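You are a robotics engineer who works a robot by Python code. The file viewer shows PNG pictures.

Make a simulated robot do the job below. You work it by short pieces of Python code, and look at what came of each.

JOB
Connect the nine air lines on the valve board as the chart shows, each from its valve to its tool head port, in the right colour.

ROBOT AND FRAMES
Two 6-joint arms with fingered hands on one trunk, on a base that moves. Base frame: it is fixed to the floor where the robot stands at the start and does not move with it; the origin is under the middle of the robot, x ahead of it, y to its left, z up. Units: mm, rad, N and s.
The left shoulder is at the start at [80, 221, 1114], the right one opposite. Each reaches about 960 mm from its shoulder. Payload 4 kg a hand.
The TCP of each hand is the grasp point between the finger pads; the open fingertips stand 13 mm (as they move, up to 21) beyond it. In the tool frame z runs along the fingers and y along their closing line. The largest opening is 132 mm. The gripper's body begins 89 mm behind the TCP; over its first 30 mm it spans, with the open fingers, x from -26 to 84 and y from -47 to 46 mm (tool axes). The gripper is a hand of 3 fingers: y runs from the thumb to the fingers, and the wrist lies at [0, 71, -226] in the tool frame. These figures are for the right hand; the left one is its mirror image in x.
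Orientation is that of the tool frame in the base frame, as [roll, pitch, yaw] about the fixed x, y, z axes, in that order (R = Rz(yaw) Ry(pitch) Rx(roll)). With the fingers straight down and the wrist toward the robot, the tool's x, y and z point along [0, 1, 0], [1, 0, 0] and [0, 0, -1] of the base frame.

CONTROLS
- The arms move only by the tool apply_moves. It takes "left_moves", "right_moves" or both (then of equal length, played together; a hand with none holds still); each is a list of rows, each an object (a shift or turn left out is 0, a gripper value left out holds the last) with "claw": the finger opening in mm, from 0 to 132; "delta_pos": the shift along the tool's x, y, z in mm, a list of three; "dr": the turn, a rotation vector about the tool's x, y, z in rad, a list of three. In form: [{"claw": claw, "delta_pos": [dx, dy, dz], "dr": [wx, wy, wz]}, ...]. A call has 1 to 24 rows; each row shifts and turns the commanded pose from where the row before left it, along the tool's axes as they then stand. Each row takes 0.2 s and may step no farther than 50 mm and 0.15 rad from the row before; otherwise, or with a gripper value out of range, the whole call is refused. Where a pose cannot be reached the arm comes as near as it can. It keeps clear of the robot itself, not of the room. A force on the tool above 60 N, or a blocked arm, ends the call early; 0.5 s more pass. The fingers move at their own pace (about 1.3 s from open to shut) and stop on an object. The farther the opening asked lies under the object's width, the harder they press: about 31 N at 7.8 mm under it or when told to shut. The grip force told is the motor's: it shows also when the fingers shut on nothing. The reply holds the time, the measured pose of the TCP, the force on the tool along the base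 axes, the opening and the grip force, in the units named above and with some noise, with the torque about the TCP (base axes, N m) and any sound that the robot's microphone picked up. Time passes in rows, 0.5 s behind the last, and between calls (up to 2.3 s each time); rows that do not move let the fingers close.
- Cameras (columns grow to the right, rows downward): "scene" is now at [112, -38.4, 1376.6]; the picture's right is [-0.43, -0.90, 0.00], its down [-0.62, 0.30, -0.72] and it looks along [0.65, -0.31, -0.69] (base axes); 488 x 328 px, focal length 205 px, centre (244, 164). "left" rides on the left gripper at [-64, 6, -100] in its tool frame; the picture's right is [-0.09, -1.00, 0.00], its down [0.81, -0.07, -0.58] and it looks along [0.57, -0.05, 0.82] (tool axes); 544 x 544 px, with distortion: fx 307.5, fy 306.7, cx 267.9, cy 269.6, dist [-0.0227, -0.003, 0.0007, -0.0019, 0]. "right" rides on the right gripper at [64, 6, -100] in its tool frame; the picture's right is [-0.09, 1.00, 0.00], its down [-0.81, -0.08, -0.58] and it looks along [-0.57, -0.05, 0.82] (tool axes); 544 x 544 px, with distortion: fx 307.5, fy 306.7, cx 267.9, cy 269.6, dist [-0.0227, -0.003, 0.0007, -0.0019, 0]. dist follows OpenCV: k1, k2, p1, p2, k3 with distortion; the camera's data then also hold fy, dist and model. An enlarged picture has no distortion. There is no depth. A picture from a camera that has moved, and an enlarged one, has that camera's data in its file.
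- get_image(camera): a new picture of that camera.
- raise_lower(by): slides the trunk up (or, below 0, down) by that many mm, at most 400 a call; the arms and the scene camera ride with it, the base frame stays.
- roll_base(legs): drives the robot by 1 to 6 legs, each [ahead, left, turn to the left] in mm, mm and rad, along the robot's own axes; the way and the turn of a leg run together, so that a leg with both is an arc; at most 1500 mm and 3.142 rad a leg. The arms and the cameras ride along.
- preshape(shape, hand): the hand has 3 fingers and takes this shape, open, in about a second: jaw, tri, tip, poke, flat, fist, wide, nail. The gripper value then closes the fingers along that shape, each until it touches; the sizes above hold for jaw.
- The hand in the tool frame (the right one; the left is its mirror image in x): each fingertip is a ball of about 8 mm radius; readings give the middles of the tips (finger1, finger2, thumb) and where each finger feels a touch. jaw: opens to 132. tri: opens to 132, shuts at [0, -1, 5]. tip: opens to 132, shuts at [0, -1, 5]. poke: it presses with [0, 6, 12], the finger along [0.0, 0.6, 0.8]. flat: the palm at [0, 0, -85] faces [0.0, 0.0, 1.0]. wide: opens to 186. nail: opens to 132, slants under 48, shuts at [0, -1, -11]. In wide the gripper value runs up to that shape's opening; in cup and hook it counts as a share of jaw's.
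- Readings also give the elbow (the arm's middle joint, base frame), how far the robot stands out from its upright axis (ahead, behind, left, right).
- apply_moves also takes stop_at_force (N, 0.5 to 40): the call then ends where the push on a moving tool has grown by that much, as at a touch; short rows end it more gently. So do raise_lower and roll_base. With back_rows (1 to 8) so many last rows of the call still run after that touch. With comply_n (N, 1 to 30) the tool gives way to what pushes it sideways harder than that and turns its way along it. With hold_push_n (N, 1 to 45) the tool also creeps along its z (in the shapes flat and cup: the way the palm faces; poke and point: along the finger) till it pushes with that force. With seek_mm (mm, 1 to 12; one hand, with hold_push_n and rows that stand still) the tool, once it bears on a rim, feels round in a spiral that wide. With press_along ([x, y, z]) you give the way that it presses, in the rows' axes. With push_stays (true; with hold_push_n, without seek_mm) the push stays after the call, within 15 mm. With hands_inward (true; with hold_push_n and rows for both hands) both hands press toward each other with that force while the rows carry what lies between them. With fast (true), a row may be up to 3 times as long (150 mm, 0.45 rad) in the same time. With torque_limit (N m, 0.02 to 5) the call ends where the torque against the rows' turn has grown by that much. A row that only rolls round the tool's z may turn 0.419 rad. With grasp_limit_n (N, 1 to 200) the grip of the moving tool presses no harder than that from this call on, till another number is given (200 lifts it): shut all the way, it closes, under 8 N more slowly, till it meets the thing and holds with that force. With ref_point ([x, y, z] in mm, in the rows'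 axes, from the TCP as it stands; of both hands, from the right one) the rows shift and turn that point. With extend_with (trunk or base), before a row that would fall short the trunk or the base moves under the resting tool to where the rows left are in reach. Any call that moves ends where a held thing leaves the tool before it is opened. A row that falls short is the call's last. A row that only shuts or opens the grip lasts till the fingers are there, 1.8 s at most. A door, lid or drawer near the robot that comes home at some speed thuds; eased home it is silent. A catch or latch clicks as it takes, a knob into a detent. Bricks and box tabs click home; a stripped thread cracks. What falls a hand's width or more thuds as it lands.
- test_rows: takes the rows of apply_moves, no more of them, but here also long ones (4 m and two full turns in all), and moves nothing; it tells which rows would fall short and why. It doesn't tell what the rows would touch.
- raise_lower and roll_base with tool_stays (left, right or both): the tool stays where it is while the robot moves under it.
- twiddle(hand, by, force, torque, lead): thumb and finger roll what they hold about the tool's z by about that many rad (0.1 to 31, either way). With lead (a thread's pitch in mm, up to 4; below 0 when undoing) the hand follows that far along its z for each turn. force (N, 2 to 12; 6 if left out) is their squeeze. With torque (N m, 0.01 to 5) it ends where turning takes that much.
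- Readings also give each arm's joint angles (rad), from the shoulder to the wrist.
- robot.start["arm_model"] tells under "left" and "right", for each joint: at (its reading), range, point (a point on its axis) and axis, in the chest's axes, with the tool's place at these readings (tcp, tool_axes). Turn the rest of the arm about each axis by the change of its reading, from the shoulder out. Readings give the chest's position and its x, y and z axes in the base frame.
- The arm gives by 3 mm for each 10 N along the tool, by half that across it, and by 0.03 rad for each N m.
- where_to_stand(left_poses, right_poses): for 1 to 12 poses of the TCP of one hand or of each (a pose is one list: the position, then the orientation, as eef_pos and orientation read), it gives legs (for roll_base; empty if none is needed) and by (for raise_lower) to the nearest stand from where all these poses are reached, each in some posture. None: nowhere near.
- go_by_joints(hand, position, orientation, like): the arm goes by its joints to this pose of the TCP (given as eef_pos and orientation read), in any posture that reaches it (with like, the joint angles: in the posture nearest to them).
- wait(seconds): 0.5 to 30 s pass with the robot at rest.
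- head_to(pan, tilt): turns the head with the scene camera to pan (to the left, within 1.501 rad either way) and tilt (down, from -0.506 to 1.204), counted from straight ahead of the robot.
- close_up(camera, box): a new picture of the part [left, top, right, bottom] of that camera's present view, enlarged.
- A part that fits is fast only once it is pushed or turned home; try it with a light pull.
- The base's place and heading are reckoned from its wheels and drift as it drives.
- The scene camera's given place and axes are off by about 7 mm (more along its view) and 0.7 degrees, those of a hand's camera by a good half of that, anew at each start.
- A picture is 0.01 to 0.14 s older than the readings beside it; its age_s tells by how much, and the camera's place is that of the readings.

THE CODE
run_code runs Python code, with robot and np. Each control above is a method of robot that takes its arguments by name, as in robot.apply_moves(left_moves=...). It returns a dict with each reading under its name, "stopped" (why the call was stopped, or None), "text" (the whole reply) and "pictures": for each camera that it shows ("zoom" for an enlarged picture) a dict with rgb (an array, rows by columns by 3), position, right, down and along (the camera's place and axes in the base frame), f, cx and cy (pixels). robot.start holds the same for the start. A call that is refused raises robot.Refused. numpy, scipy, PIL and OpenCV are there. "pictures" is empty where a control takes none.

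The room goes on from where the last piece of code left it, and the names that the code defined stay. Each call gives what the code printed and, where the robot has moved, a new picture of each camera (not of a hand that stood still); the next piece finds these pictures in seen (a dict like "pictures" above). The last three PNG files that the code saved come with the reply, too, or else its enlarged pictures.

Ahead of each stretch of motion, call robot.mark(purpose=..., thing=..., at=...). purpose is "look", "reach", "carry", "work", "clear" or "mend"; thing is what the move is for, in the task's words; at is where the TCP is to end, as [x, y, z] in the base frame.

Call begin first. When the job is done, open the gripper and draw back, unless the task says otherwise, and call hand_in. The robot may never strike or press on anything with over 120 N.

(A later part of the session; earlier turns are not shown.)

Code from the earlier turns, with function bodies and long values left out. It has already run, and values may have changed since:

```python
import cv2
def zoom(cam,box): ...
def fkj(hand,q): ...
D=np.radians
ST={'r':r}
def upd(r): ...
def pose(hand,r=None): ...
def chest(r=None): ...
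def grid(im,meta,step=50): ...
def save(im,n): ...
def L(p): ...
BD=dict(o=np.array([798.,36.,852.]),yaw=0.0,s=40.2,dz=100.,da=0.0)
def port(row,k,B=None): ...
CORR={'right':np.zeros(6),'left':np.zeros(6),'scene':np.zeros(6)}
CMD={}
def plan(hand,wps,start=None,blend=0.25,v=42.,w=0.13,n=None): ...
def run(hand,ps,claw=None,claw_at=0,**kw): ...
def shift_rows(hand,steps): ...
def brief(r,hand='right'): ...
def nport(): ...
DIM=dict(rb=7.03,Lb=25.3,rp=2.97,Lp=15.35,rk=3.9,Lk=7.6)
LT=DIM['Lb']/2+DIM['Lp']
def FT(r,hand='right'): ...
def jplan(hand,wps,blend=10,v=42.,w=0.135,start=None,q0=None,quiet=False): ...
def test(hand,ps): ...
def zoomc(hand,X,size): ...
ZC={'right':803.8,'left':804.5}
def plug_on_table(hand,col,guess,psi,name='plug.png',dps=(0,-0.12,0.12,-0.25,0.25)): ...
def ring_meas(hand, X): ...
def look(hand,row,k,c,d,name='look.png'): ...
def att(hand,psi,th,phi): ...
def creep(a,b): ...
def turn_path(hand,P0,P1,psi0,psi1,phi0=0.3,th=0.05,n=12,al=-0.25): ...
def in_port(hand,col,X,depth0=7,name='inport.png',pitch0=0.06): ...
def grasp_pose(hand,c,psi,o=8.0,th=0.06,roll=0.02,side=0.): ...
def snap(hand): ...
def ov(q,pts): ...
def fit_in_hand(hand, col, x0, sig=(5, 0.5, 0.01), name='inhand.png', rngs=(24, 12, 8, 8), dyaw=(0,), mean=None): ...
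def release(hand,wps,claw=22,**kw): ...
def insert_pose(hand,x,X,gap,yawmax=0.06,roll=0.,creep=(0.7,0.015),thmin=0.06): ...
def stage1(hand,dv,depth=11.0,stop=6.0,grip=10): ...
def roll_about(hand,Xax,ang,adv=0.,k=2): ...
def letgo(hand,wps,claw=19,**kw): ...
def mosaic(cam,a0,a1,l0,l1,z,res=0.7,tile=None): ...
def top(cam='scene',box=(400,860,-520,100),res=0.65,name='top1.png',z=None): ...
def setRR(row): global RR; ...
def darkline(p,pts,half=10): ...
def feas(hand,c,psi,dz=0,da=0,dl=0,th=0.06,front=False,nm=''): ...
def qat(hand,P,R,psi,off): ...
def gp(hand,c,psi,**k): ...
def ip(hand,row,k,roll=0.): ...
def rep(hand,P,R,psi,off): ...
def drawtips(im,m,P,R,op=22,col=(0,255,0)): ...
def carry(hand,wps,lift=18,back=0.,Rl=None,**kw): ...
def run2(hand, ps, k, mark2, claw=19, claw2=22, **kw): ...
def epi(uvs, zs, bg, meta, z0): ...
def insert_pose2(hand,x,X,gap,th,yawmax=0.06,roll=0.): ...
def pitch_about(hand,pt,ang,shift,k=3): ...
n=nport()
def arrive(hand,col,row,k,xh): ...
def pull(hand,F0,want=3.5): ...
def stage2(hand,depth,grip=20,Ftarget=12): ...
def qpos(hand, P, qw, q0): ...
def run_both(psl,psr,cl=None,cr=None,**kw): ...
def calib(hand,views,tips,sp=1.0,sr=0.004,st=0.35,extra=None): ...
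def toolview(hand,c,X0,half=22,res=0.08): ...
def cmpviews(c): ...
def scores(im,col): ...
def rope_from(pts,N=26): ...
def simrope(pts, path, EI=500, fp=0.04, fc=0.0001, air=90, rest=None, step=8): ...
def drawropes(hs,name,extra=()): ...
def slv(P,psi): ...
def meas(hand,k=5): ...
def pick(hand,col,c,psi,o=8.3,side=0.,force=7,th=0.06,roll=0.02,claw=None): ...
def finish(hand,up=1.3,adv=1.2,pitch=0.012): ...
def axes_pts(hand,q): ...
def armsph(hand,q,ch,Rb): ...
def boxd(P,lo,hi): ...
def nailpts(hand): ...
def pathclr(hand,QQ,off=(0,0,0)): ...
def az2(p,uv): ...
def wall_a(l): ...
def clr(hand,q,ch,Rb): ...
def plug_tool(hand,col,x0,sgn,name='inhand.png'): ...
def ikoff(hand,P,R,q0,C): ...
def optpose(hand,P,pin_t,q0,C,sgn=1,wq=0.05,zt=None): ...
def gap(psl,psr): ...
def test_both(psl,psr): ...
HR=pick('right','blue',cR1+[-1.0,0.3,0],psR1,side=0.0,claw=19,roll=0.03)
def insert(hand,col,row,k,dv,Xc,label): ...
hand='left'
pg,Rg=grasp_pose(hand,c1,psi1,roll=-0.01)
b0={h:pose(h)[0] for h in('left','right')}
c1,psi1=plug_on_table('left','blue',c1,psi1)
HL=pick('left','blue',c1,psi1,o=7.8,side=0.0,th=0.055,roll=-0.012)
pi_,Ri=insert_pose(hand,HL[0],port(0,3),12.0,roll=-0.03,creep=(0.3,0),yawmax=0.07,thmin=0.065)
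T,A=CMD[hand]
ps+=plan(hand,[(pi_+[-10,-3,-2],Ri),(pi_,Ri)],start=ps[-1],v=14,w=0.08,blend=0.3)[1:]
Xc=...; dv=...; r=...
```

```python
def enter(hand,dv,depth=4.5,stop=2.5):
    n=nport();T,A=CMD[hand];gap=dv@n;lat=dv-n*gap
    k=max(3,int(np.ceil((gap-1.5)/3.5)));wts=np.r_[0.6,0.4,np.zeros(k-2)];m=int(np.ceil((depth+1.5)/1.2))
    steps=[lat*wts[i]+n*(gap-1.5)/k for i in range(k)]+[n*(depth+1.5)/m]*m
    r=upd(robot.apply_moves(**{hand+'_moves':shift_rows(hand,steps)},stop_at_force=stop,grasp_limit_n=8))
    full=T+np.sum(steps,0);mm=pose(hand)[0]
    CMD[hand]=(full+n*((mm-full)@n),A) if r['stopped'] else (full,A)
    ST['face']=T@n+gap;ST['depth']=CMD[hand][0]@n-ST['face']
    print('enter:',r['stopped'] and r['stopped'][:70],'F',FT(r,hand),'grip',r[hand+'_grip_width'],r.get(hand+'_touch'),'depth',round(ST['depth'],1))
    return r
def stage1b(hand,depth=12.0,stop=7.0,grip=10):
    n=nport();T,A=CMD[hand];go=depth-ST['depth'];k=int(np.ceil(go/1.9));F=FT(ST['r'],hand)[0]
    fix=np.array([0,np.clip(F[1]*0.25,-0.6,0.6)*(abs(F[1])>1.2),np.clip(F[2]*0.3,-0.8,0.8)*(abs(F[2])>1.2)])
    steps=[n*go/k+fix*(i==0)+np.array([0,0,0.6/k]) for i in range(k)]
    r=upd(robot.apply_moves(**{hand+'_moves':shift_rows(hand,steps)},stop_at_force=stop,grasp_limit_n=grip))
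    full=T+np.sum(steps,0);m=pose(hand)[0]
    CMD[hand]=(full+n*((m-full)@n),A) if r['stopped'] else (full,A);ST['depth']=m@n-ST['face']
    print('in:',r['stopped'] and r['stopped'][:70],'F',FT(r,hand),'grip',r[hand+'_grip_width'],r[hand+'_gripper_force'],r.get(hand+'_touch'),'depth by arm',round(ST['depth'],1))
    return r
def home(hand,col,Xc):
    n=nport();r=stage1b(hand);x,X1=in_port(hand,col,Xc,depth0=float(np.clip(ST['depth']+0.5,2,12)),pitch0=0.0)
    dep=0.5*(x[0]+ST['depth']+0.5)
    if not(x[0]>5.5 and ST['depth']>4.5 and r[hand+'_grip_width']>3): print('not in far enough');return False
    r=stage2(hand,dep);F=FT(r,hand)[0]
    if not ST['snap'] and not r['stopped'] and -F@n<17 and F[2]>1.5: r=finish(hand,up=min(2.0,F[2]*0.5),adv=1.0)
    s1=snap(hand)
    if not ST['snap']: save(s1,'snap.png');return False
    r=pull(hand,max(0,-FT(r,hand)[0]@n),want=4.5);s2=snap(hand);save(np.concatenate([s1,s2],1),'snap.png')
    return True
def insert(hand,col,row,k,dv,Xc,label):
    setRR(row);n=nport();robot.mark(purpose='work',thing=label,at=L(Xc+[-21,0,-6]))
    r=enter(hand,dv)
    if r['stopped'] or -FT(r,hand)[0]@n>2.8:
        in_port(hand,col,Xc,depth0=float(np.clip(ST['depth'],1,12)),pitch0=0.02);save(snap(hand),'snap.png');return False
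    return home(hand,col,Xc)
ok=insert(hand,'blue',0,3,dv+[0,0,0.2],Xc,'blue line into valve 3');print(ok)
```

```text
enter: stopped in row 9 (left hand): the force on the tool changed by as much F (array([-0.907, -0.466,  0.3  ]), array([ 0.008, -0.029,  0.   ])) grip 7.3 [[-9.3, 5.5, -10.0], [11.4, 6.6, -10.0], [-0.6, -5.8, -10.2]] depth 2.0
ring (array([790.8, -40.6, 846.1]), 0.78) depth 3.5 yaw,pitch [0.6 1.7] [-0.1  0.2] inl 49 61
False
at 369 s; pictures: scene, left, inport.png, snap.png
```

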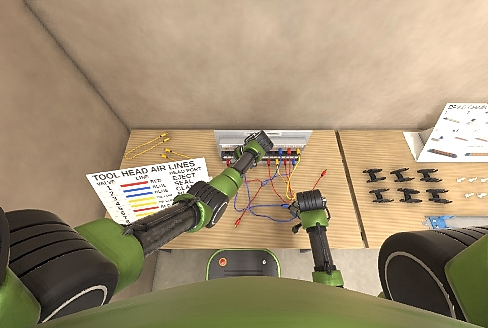

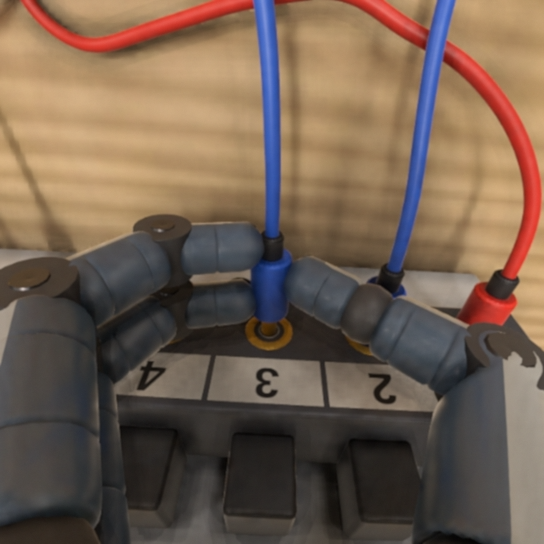

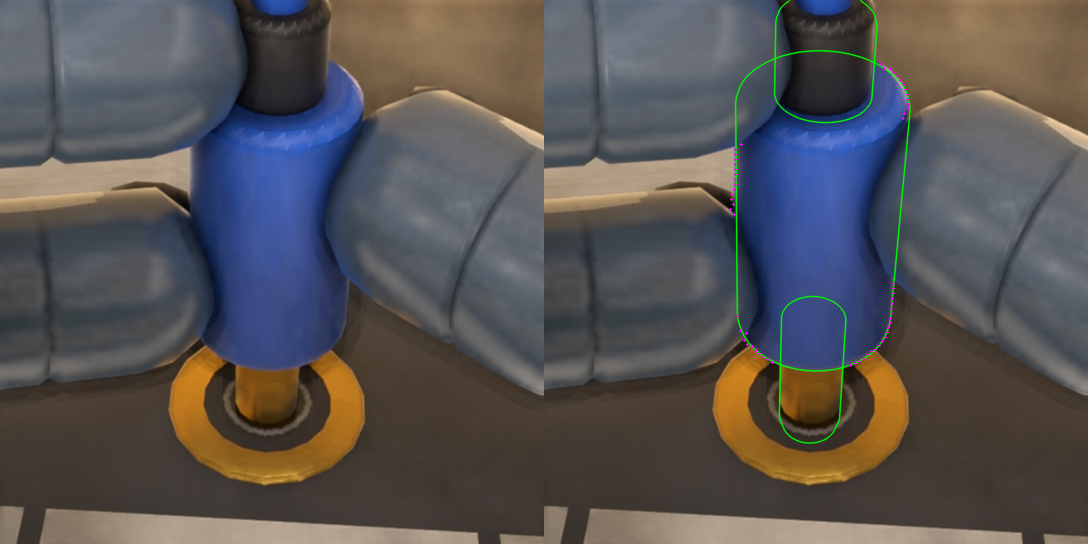

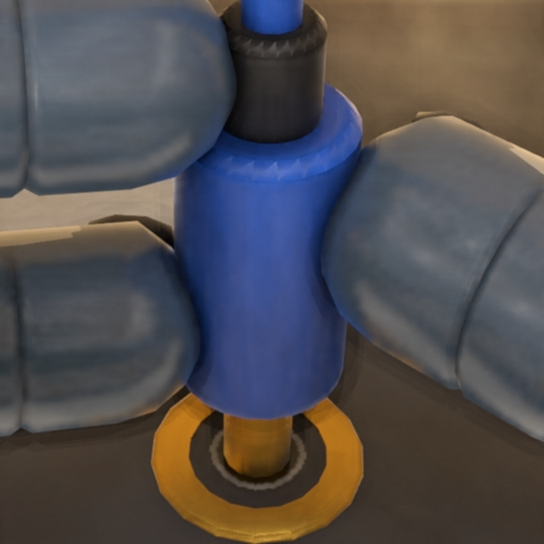

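```python
ST['depth']=2.8;ST['face']=CMD[hand][0]@n-2.8
ok=home(hand,'blue',Xc);print(ok)
```

```text
in: None F (array([-7.446, -0.869,  1.2  ]), array([ 0.037, -0.093, -0.03 ])) grip 7.5 10.4 [[-7.8, 5.4, -10.0], [11.0, 5.7, -10.2], [0.1, -6.3, -10.5]] depth by arm 7.8
ring (array([792.5, -40.7, 848.7]), 0.61) depth 9.6 yaw,pitch [1.  3.5] [-0.2 -0.4] inl 49 60
home: ['heard: snap'] None F (array([-14.179,  -1.796,   0.75 ]), array([ 0.023, -0.555, -0.06 ])) grip 6.8 20.5 [[-9.2, 5.9, -8.8], [12.0, 7.1, -9.4], [0.3, -5.9, -11.0]] [771.356 -40.595 840.868]
pull [ 1.857 -0.387  1.56 ] grip 14.1 6.7 cmd [768.277 -40.969 839.34 ] meas [770.87  -40.534 840.9  ] None None
True
at 373 s; pictures: scene, left, inport.png, snap.png
```

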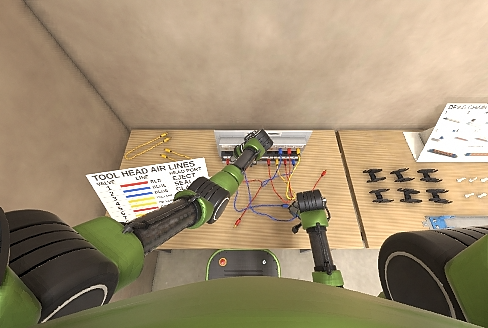

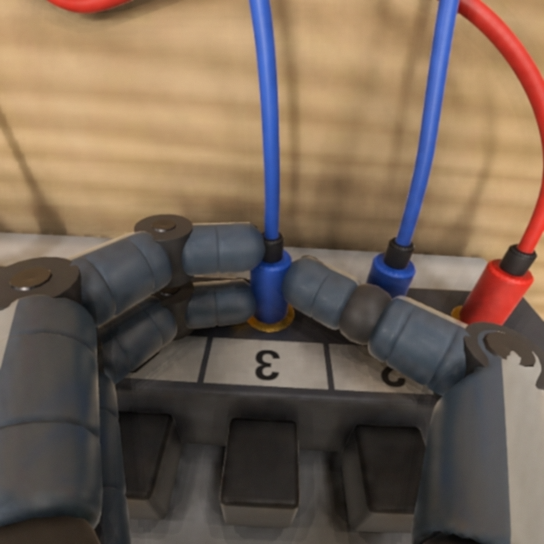

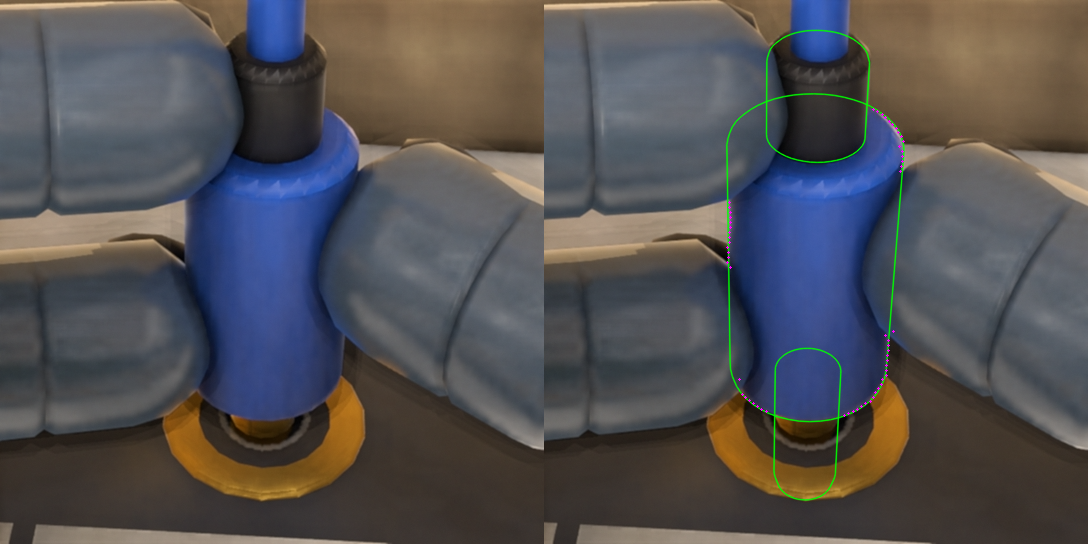

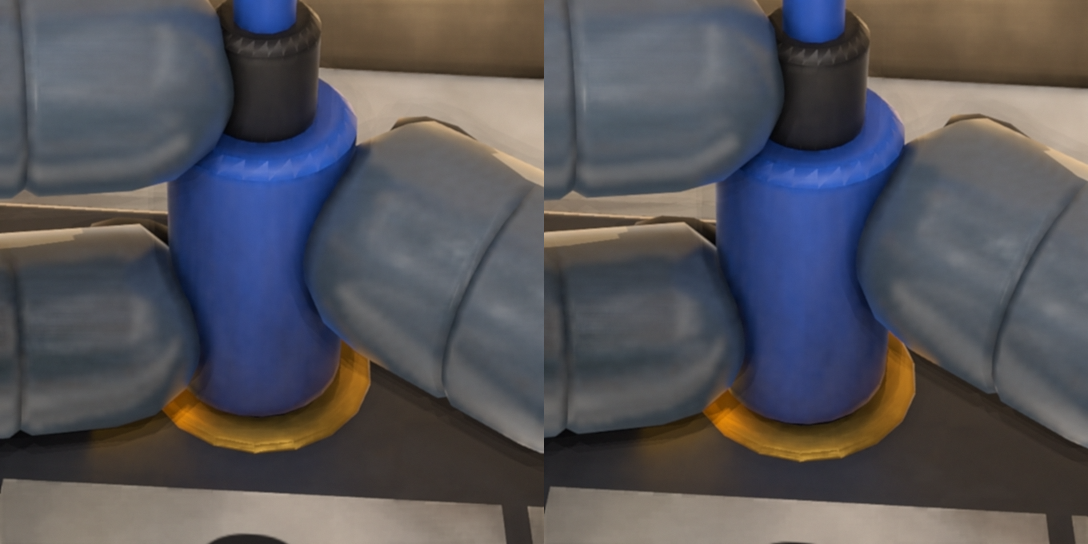

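```python
hand='left';c0=np.array([500,-12,804.]);psi0=D(146)
pg,Rg=grasp_pose(hand,c0,psi0,roll=0.0)
wps=[([650,-25,880],att(hand,D(35),0.14,-0.30),D(35)),([545,-25,865],att(hand,D(110),0.06,-0.28),D(110)),(pg+[0,0,34],att(hand,psi0,0.06,-0.03),psi0)]
ps=letgo(hand,wps,v=42,blend=10);print(pathclr(hand,ST['info']['QQ'][20::6]),gap(ps,[CMD['right']]))
ok1=test(hand,ps+[(pg,Rg)]);qg=ST['info']['q']
pi_,Ri=insert_pose(hand,np.array([8,0,-6,-0.07,0.06]),port(1,2),13.0)
wps2=[([455,55,822],att(hand,D(135),0.06,-0.08),D(135)),([450,125,830],att(hand,D(100),0.06,-0.25),D(100)),([510,60,880],att(hand,D(45),0.15,-0.38),D(45)),([640,20,945],att(hand,D(8),0.2,-0.2),D(8)),(pi_,Ri)]
ps2=jplan(hand,wps2,start=(pg+[0,0,15],Rg),q0=qg,v=34,blend=10);print(pathclr(hand,ST['info']['QQ'][::6]),np.array([fkj(hand,q)[3][3] for q in ST['info']['QQ'][::40]]).round())
test(hand,ps[::3]+ps2[::2])
```

```text
rows 22 margin 0.03 err 0.0 arm {'wall': 208, 'board': -7, 'chart': 87, 'table': 145} hand {'table': 21, 'wall': 229, 'chart': 60, 'board': 10} end q [-0.51 -0.18  1.69  0.66 -1.62  1.5 ]
{'board': 28, 'wall': 245, 'chart': 51} 84
every row is in reach
rows 24 margin 0.02 err 0.1 arm {'wall': 247, 'board': 64, 'chart': 79, 'table': 122} hand {'table': 3, 'wall': 248, 'chart': 21, 'board': 30} end q [-0.52  0.34  1.39 -0.69 -1.93 -1.25]
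{'board': 34, 'wall': 241, 'chart': 8} [[  56.  233. -376.]
 [ -15.  263. -363.]
 [ -49.  271. -351.]
 [ -38.  286. -352.]
 [  -0.  273. -365.]
 [  65.  229. -376.]
 [ 159.  174. -365.]]
every row is in reach
at 373 s; pictures: scene
```

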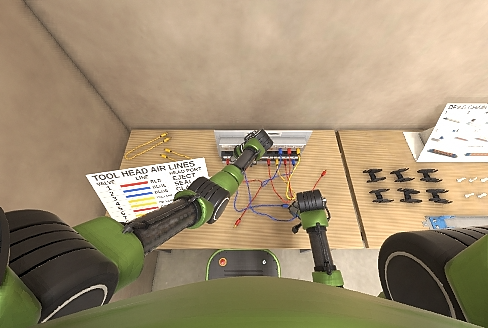

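```python
robot.mark(purpose='clear',thing='blue line in valve 3',at=L(ps[4][0]))
r=run2(hand,ps,4,dict(purpose='reach',thing='free end of red line from valve 1',at=L(pg)),claw=21,claw2=None);brief(r,hand);print(pose(hand)[0]-CMD[hand][0],r['right_touch'])
c1,psi1=plug_on_table(hand,'red',c0,psi0)
```

```text
clock: 379.0
left_wrist_force: [-0.4, -0.2, -0.9]
left_ft_torque: [0.02, 0.04, -0.01]
left_grip_width: 20.7
left_gripper_force: 0.1
left_fingertips: [[-12.3, 18.1, -10.6], [12.2, 18.2, -9.4], [0.3, -18.5, -11.6]]
left_joint angles: [-0.506, -0.187, 0.0, 1.695, 0.661, -1.621, 1.497]
[-1.149  1.213  0.2  ] [[12.1, 5.8, -9.5], [-10.4, 6.8, -10.0], [-0.2, -4.4, -9.7]]
plug [493.088 -12.333] 148.0 inl 93 of 116 1.02
at 379 s; pictures: scene, left, plug.png
```

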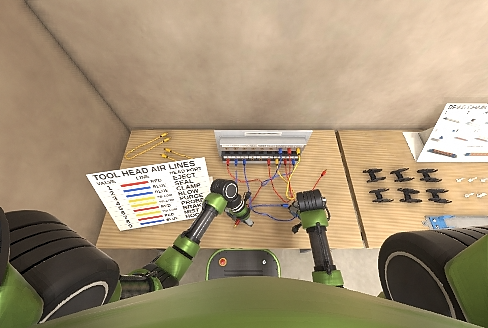

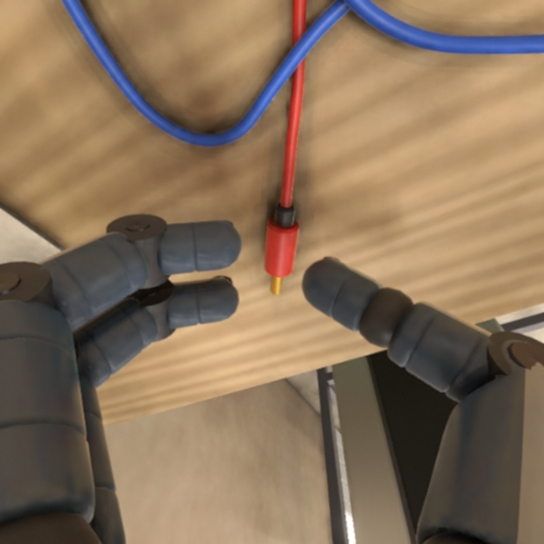

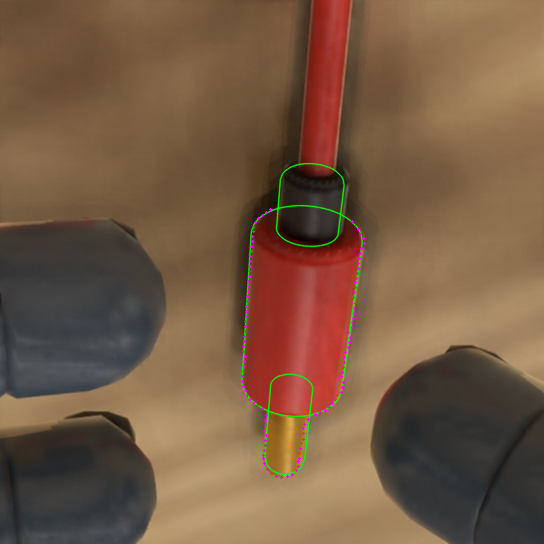

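```python
HL=pick('left','red',c1,psi1,o=8.0,side=0.0,th=0.05,roll=-0.01)
```

```text
in hand [ 7.3  0.  -2.6] yaw 0.6 el 2.9 tip [35.3  0.3 -1.2] inl 230 of 277 0.63
down 798.0 [None, None, [-5.1, -18.1, -1.8]] [-0.728 -0.217 -0.17 ]
in hand [ 7.  0. -6.] yaw 0.6 el 2.9 tip [34.9  0.3 -4.6] inl 245 of 298 0.72
shut 8.2 6.7 [[-11.5, 10.8, -10.8], [11.2, 11.8, -11.0], [0.4, -13.4, -12.4]] [[-11.5, 4.9, -8.8], [10.7, 6.2, -9.1], [-0.3, -7.0, -10.9]] 797.7
in hand [ 7.  -0.1 -6.2] yaw -5.4 el 2.8 tip [34.8 -2.8 -4.8] inl 125 of 230 1.4
at 382 s; pictures: scene, left, inhand0.png, inhand.png
```

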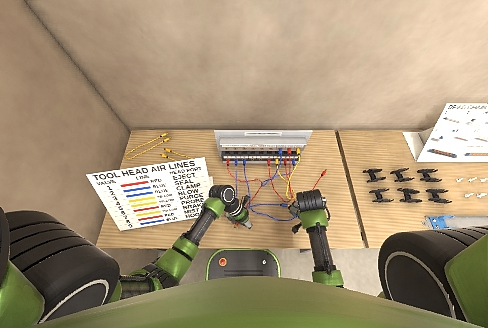

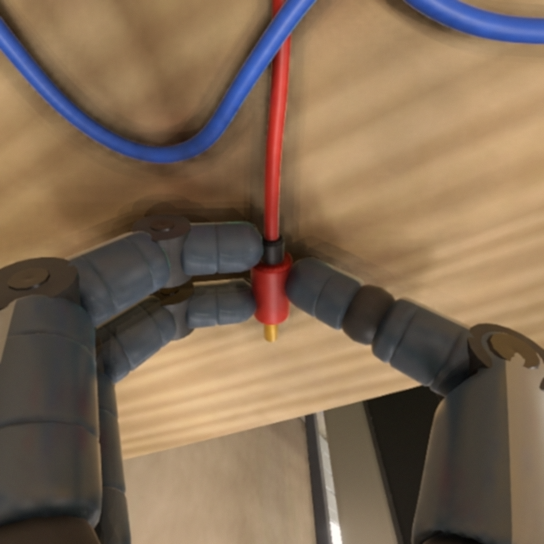

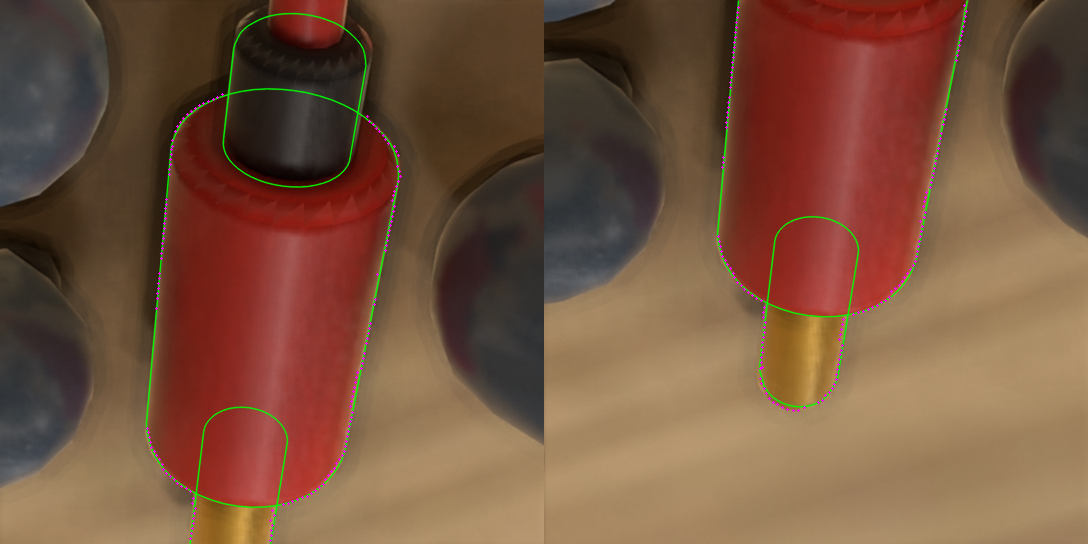

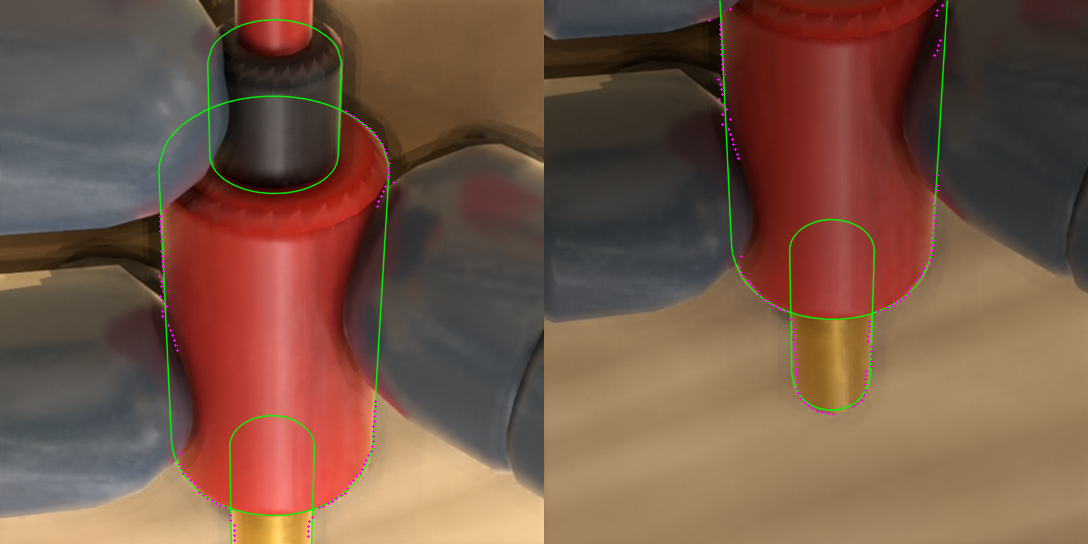

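```python
pi_,Ri=insert_pose(hand,HL[0],port(1,2),13.0,roll=-0.06,creep=(0.3,0),yawmax=0.08,thmin=0.05)
wps2=[([450,50,815],att(hand,D(132),0.06,-0.08),D(132)),([445,135,822],att(hand,D(105),0.06,-0.24),D(105)),([495,45,875],att(hand,D(48),0.15,-0.40),D(48)),([630,-5,948],att(hand,D(8),0.24,-0.24),D(8)),(pi_,Ri)]
ps=carry(hand,wps2,lift=8,v=34,blend=10);print(pathclr(hand,ST['info']['QQ'][::6]),gap(ps,[CMD['right']]))
kk=int(np.argmax([p_[1] for p_,_ in ps]));print(kk,ps[kk][0])
if test(hand,ps):
    robot.mark(purpose='carry',thing='red line from valve 1 to EJECT port',at=L(pi_))
    r=run(hand,ps[:kk+1]);brief(r,hand)
    top('scene',(380,860,-360,220),0.62,'top1.png',z=806)
```

```text
rows 24 margin 0.02 err 0.1 arm {'wall': 258, 'board': 72, 'chart': 80, 'table': 116} hand {'table': -1, 'wall': 244, 'chart': 40, 'board': 30} end q [-0.49  0.33  1.4  -0.64 -1.91 -1.29]
{'board': 39, 'wall': 244, 'chart': 25} 122
9 [446.66  125.711 822.753]
every row is in reach
clock: 385.5
left_wrist_force: [-0.4, 0.7, -0.7]
left_ft_torque: [0.02, 0.03, -0.02]
left_grip_width: 8.2
left_gripper_force: 7.1
left_fingertips: [[-11.5, 10.8, -10.8], [11.6, 12.4, -9.5], [0.4, -13.4, -12.4]]
left_touch: [[-10.9, 4.5, -9.9], [10.7, 5.5, -9.2], [0.8, -7.6, -11.3]]
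left_joint angles: [-0.325, -0.494, 0.0, 1.915, 0.22, -1.822, 0.62]
at 386 s; pictures: scene, left, top1.png
```

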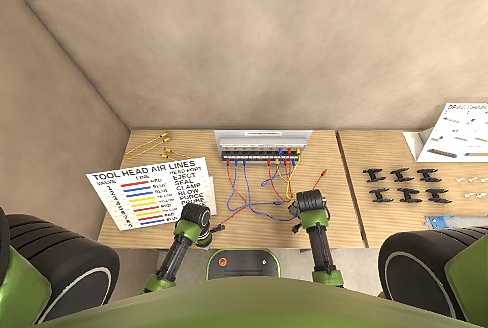

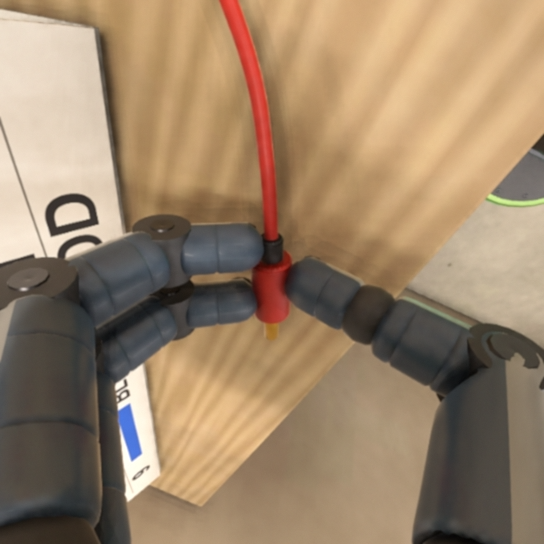

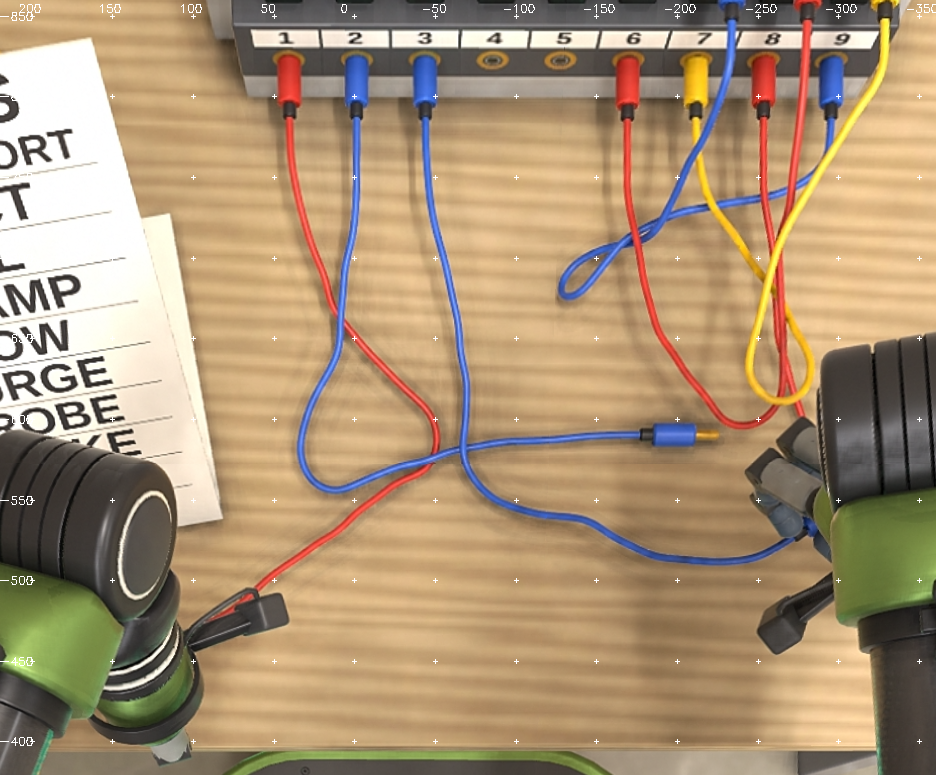

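```python
r=run(hand,ps[kk:]);brief(r,hand)
setRR(1); xh,ch_,dh,dv,Xc=arrive(hand,'red',1,2,HL[0])
```

```text
STOPPED stopped in row 17 (left hand): the held thing left the tool; the commanded pose is now the measured one
clock: 389.8
left_wrist_force: [0.2, -0.2, -0.2]
left_ft_torque: [-0.02, 0.0, -0.01]
left_grip_width: 0.0
left_gripper_force: 6.2
left_fingertips: [[-12.1, 4.8, -11.3], [11.2, 4.5, -11.2], [-0.1, -6.1, -12.7]]
left_joint angles: [-0.487, 0.328, 0.0, 1.41, -0.635, -1.916, -1.293]
stopped in row 17 (left hand): the held thing left the tool; the commanded pose is now the measured one
in hand [ 7.  -4.5 -6.2] yaw 10.2 el 2.8 tip [34.5  0.4 -4.8] inl 0 of 0 0.0
Traceback (most recent call last):
  File "code206", line 3, in <module>
    setRR(1); xh,ch_,dh,dv,Xc=arrive(hand,'red',1,2,HL[0])
                              ~~~~~~^^^^^^^^^^^^^^^^^^^^^^
  File "code137", line 9, in arrive
    dv,Xc=look(hand,row,k,c,d);print('world pitch',np.degrees((CMD[hand][1]@d)[2]).round(1),'yaw',np.degrees((CMD[hand][1]@d)[1]-BD['yaw']).round(1))
          ~~~~^^^^^^^^^^^^^^^^
  File "code64", line 31, in look
    T,A=CMD[hand];tip=T+A@(c+d*LT);X0=port(row,k);o=ring_meas(hand,X0);Xc=X0
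        ~~~^^^^^^
KeyError: 'left'
at 390 s; pictures: scene, left, inhand.png
```

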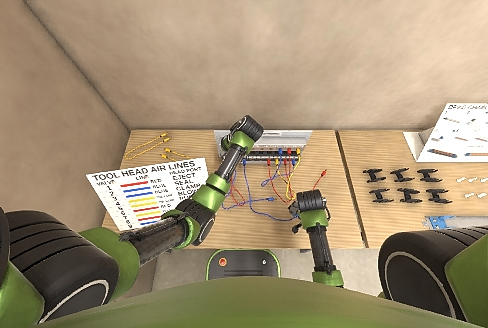

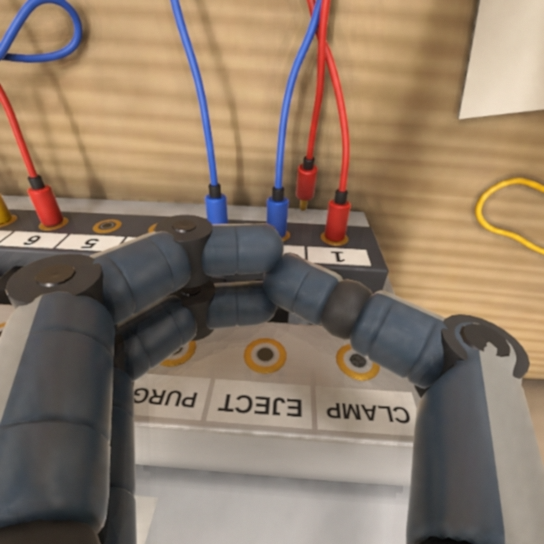

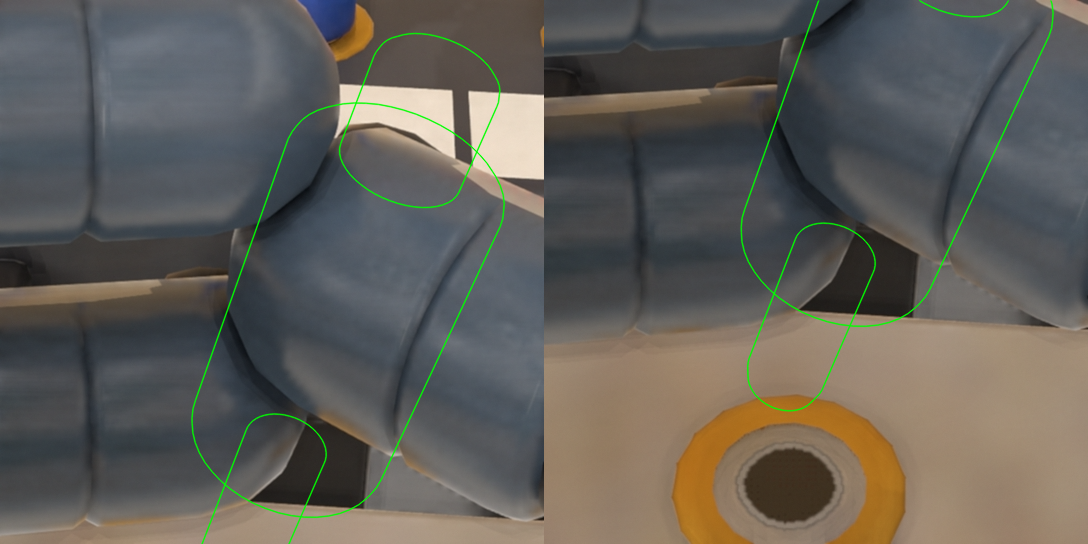

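```python
CMD['left']=pose('left');print(ST['r']['text'][-600:] if 'heard' in ST['r']['text'] else '',ST['r'].get('heard'))
c1,psi1=plug_on_table('left','red',[752,22],D(0),name='plug.png')
M,m=mosaic('left',660,820,-80,110,803,res=0.25);save(grid(M,m,step=20),'top2.png')
top('scene',(380,860,-360,220),0.62,'top1.png',z=806)
```

```text
None
plug [766.326  21.042] -0.9 inl 89 of 114 0.35
at 390 s; pictures: plug.png, top2.png, top1.png
```

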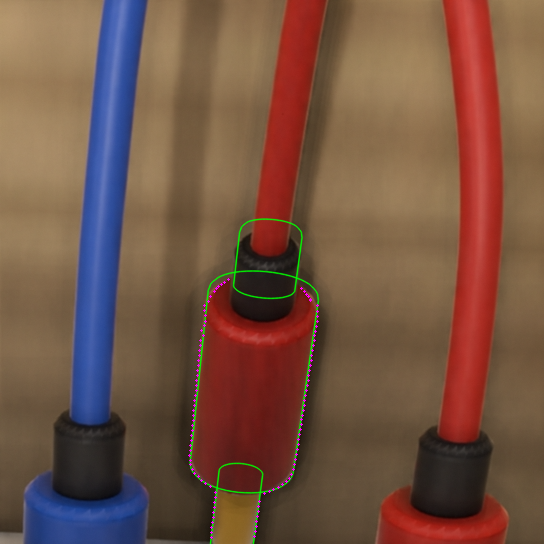

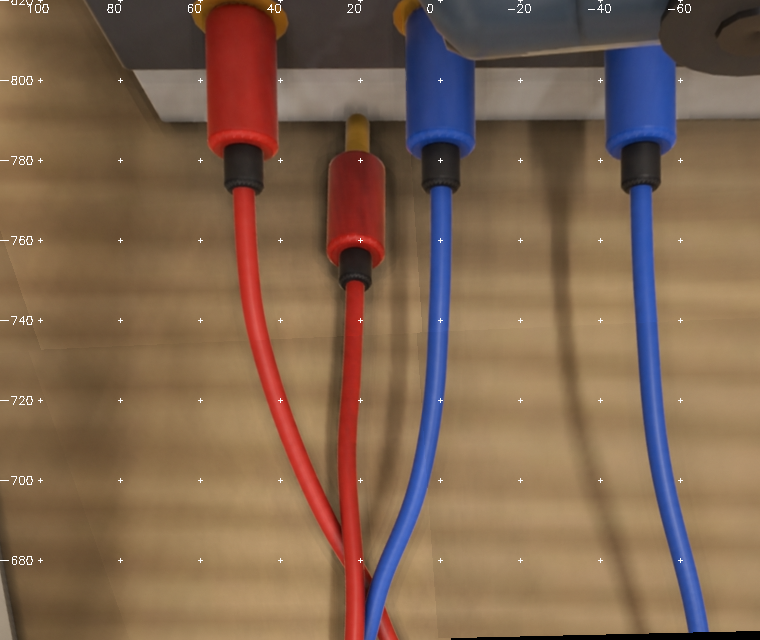

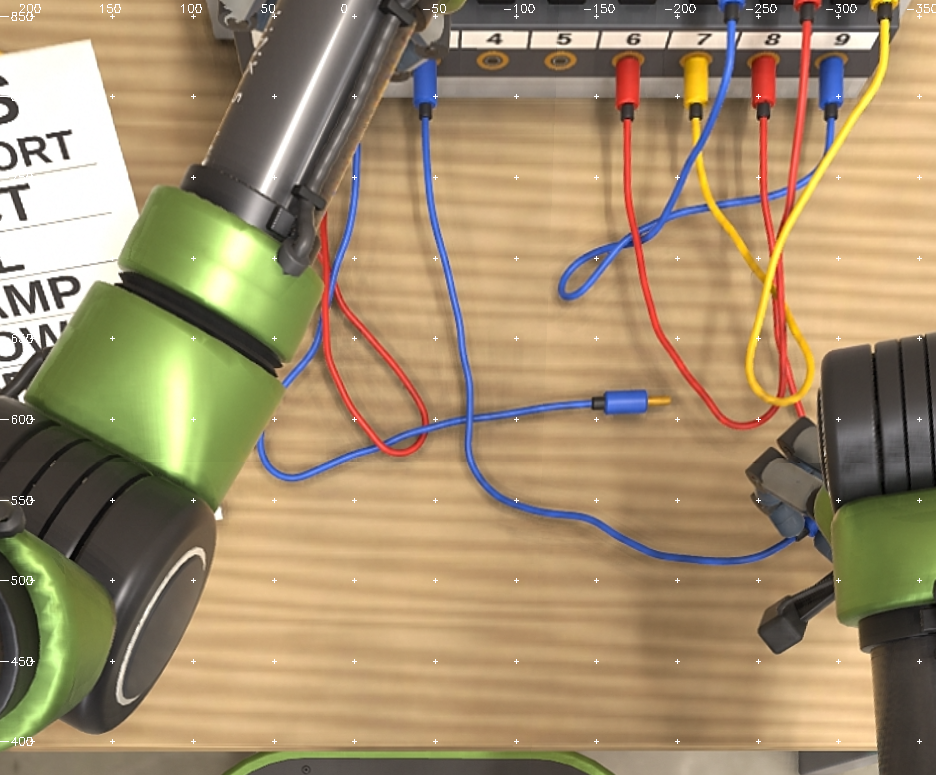

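```python
import inspect
top('scene',(400,860,-520,200),0.65,'top1.png')
p=robot.get_image(camera='left')['pictures']['left'];save(p['rgb'],'l.png')
p=robot.get_image(camera='scene')['pictures']['scene'];save(cv2.resize(p['rgb'],None,fx=2.5,fy=2.5,interpolation=cv2.INTER_CUBIC),'s.png')
print(CMD, HR)
```

```text
{'right': (array([ 512., -262.,  868.]), array([[-0.683,  0.676,  0.279],
       [ 0.724,  0.676,  0.137],
       [-0.095,  0.296, -0.951]])), 'left': (array([741.914,   1.343, 941.4  ]), array([[ 0.997, -0.064,  0.048],
       [-0.061, -0.996, -0.065],
       [ 0.052,  0.061, -0.997]]))} (array([-7.87 ,  0.978, -6.087, -0.057,  0.06 ]), array([-7.87 ,  0.978, -6.087]), array([-0.997, -0.057,  0.06 ]))
at 390 s; pictures: top1.png, l.png, s.png
```

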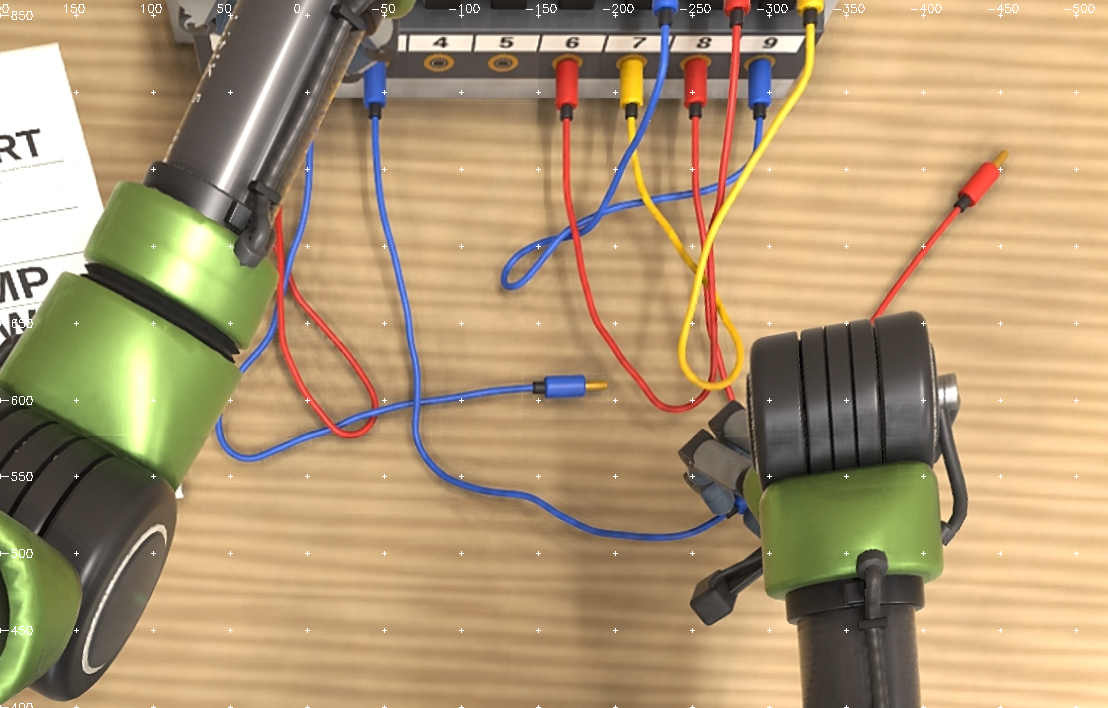

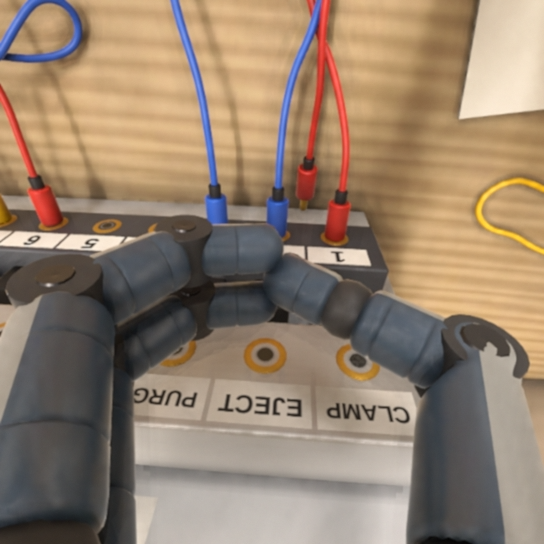

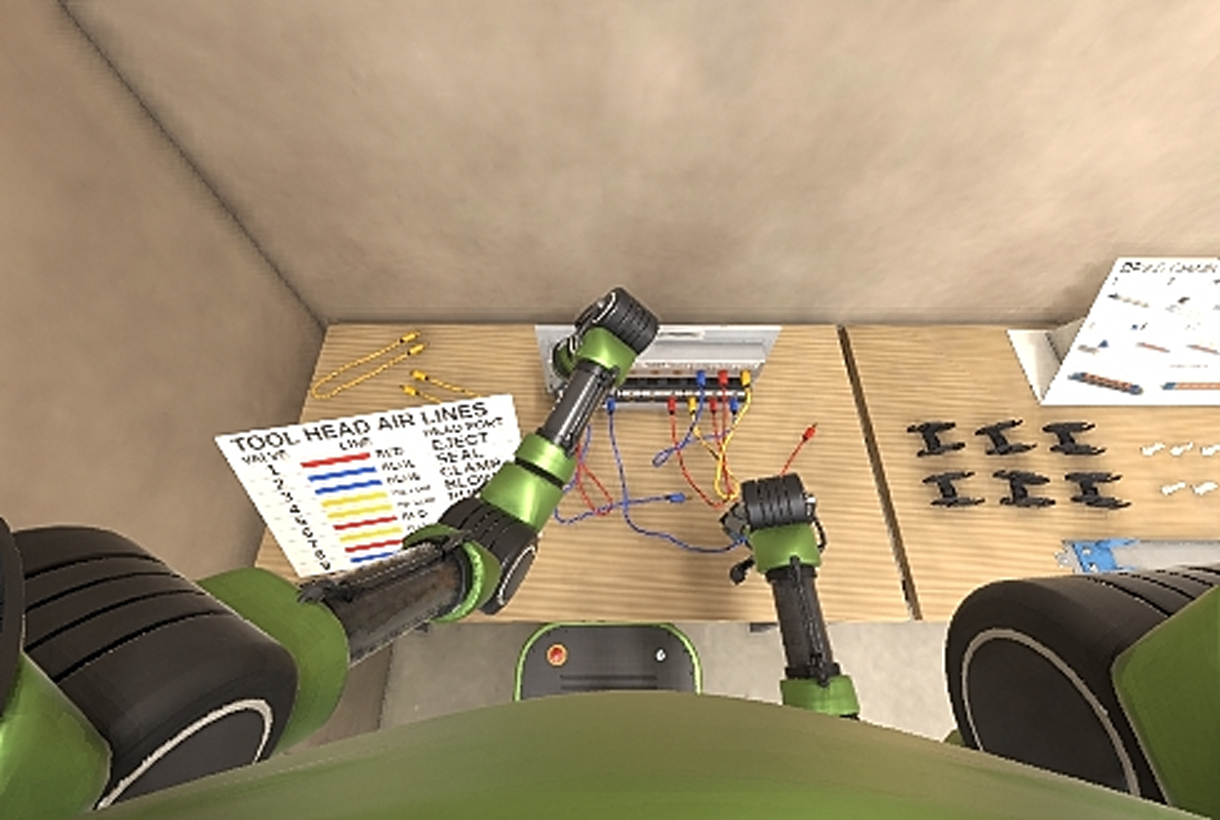

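```python
z=zoom('left',[220,0,420,230]);save(z['rgb'],'l.png')
z=zoom('scene',[205,160,295,225]);save(z['rgb'],'s.png')
p=robot.get_image(camera='right')['pictures']['right'];save(cv2.resize(p['rgb'],None,fx=1.6,fy=1.6,interpolation=cv2.INTER_CUBIC),'r.png')
```

```text
at 390 s; pictures: l.png, s.png, r.png
```

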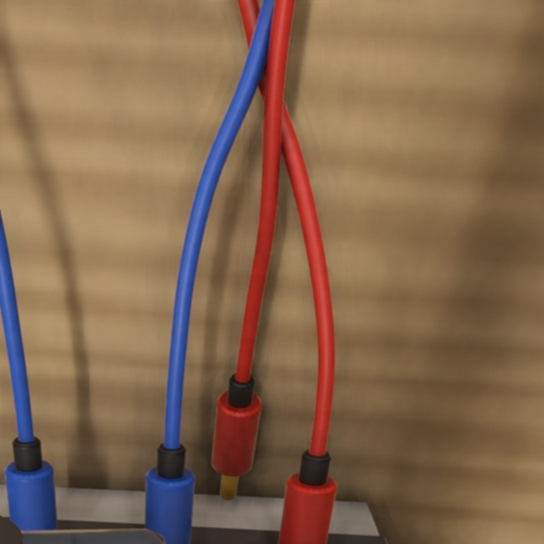

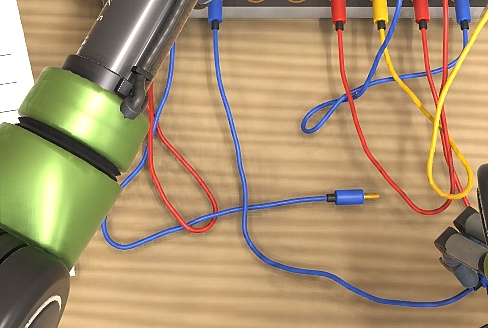

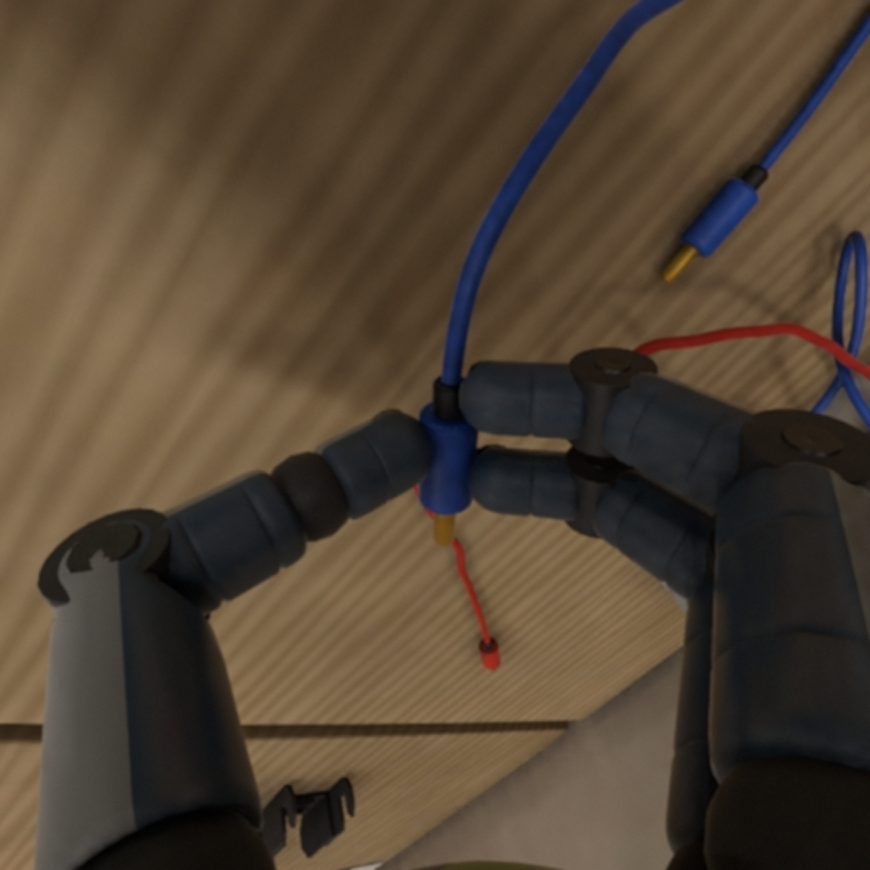

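```python
r=ST['r'];print(r['text'])
sc=robot.get_image(camera='scene')['pictures']['scene']
print(DIM,LT,ZC)
top('scene',(520,800,-110,110),0.3,'top1.png',z=802)
```

```text
clock: 389.8
left_eef_pos: [714.0, -201.6, 941.4]
left_orientation: [3.08, -0.052, -0.338]
left_wrist_force: [0.2, -0.2, -0.2]
left_ft_torque: [-0.02, 0.0, -0.01]
left_grip_width: 0.0
left_gripper_force: 6.2
left_shape: nail
left_fingertips: [[-12.1, 4.8, -11.3], [11.2, 4.5, -11.2], [-0.1, -6.1, -12.7]]
left_joint angles: [-0.487, 0.328, 0.0, 1.41, -0.635, -1.916, -1.293]
left_elbow: [437.4, -13.0, 1151.8]
right_eef_pos: [419.3, -393.6, 869.1]
right_orientation: [2.837, 0.102, 2.05]
right_wrist_force: [-0.3, -0.3, -0.9]
right_ft_torque: [-0.01, -0.01, 0.0]
right_grip_width: 7.4
right_gripper_force: 6.8
right_shape: nail
right_fingertips: [[11.8, 11.3, -11.2], [-12.2, 12.0, -10.8], [-0.6, -12.0, -11.3]]
right_touch: [[12.1, 5.0, -7.1], [-10.6, 5.9, -7.0], [-1.2, -4.8, -9.4]]
right_joint angles: [-0.077, -0.456, 0.0, 2.03, -0.33, -1.817, -0.702]
right_elbow: [71.9, -303.2, 1141.0]
left joints allow a turn about the tool's z of: [1.745, -0.175]
trunk travel left (down, up): [-747.0, 93.0]
robot x, y, heading: [186.8, -95.9, -0.279]
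stands out: [579.0, 290.0, 317.0, 299.0]
chest position: [185.5, -96.4, 1493.5]
chest axes: [[0.962, -0.273, -0.0016], [0.273, 0.962, 0.0006], [0.0014, -0.001, 1.0]]
head pan, tilt: [0.0, 1.08]
stopped in row 17 (left hand): the held thing left the tool; the commanded pose is now the measured one
{'rb': 7.03, 'Lb': 25.3, 'rp': 2.97, 'Lp': 15.35, 'rk': 3.9, 'Lk': 7.6} 28.0 {'right': 803.8, 'left': 803.8}
at 390 s; pictures: top1.png
```

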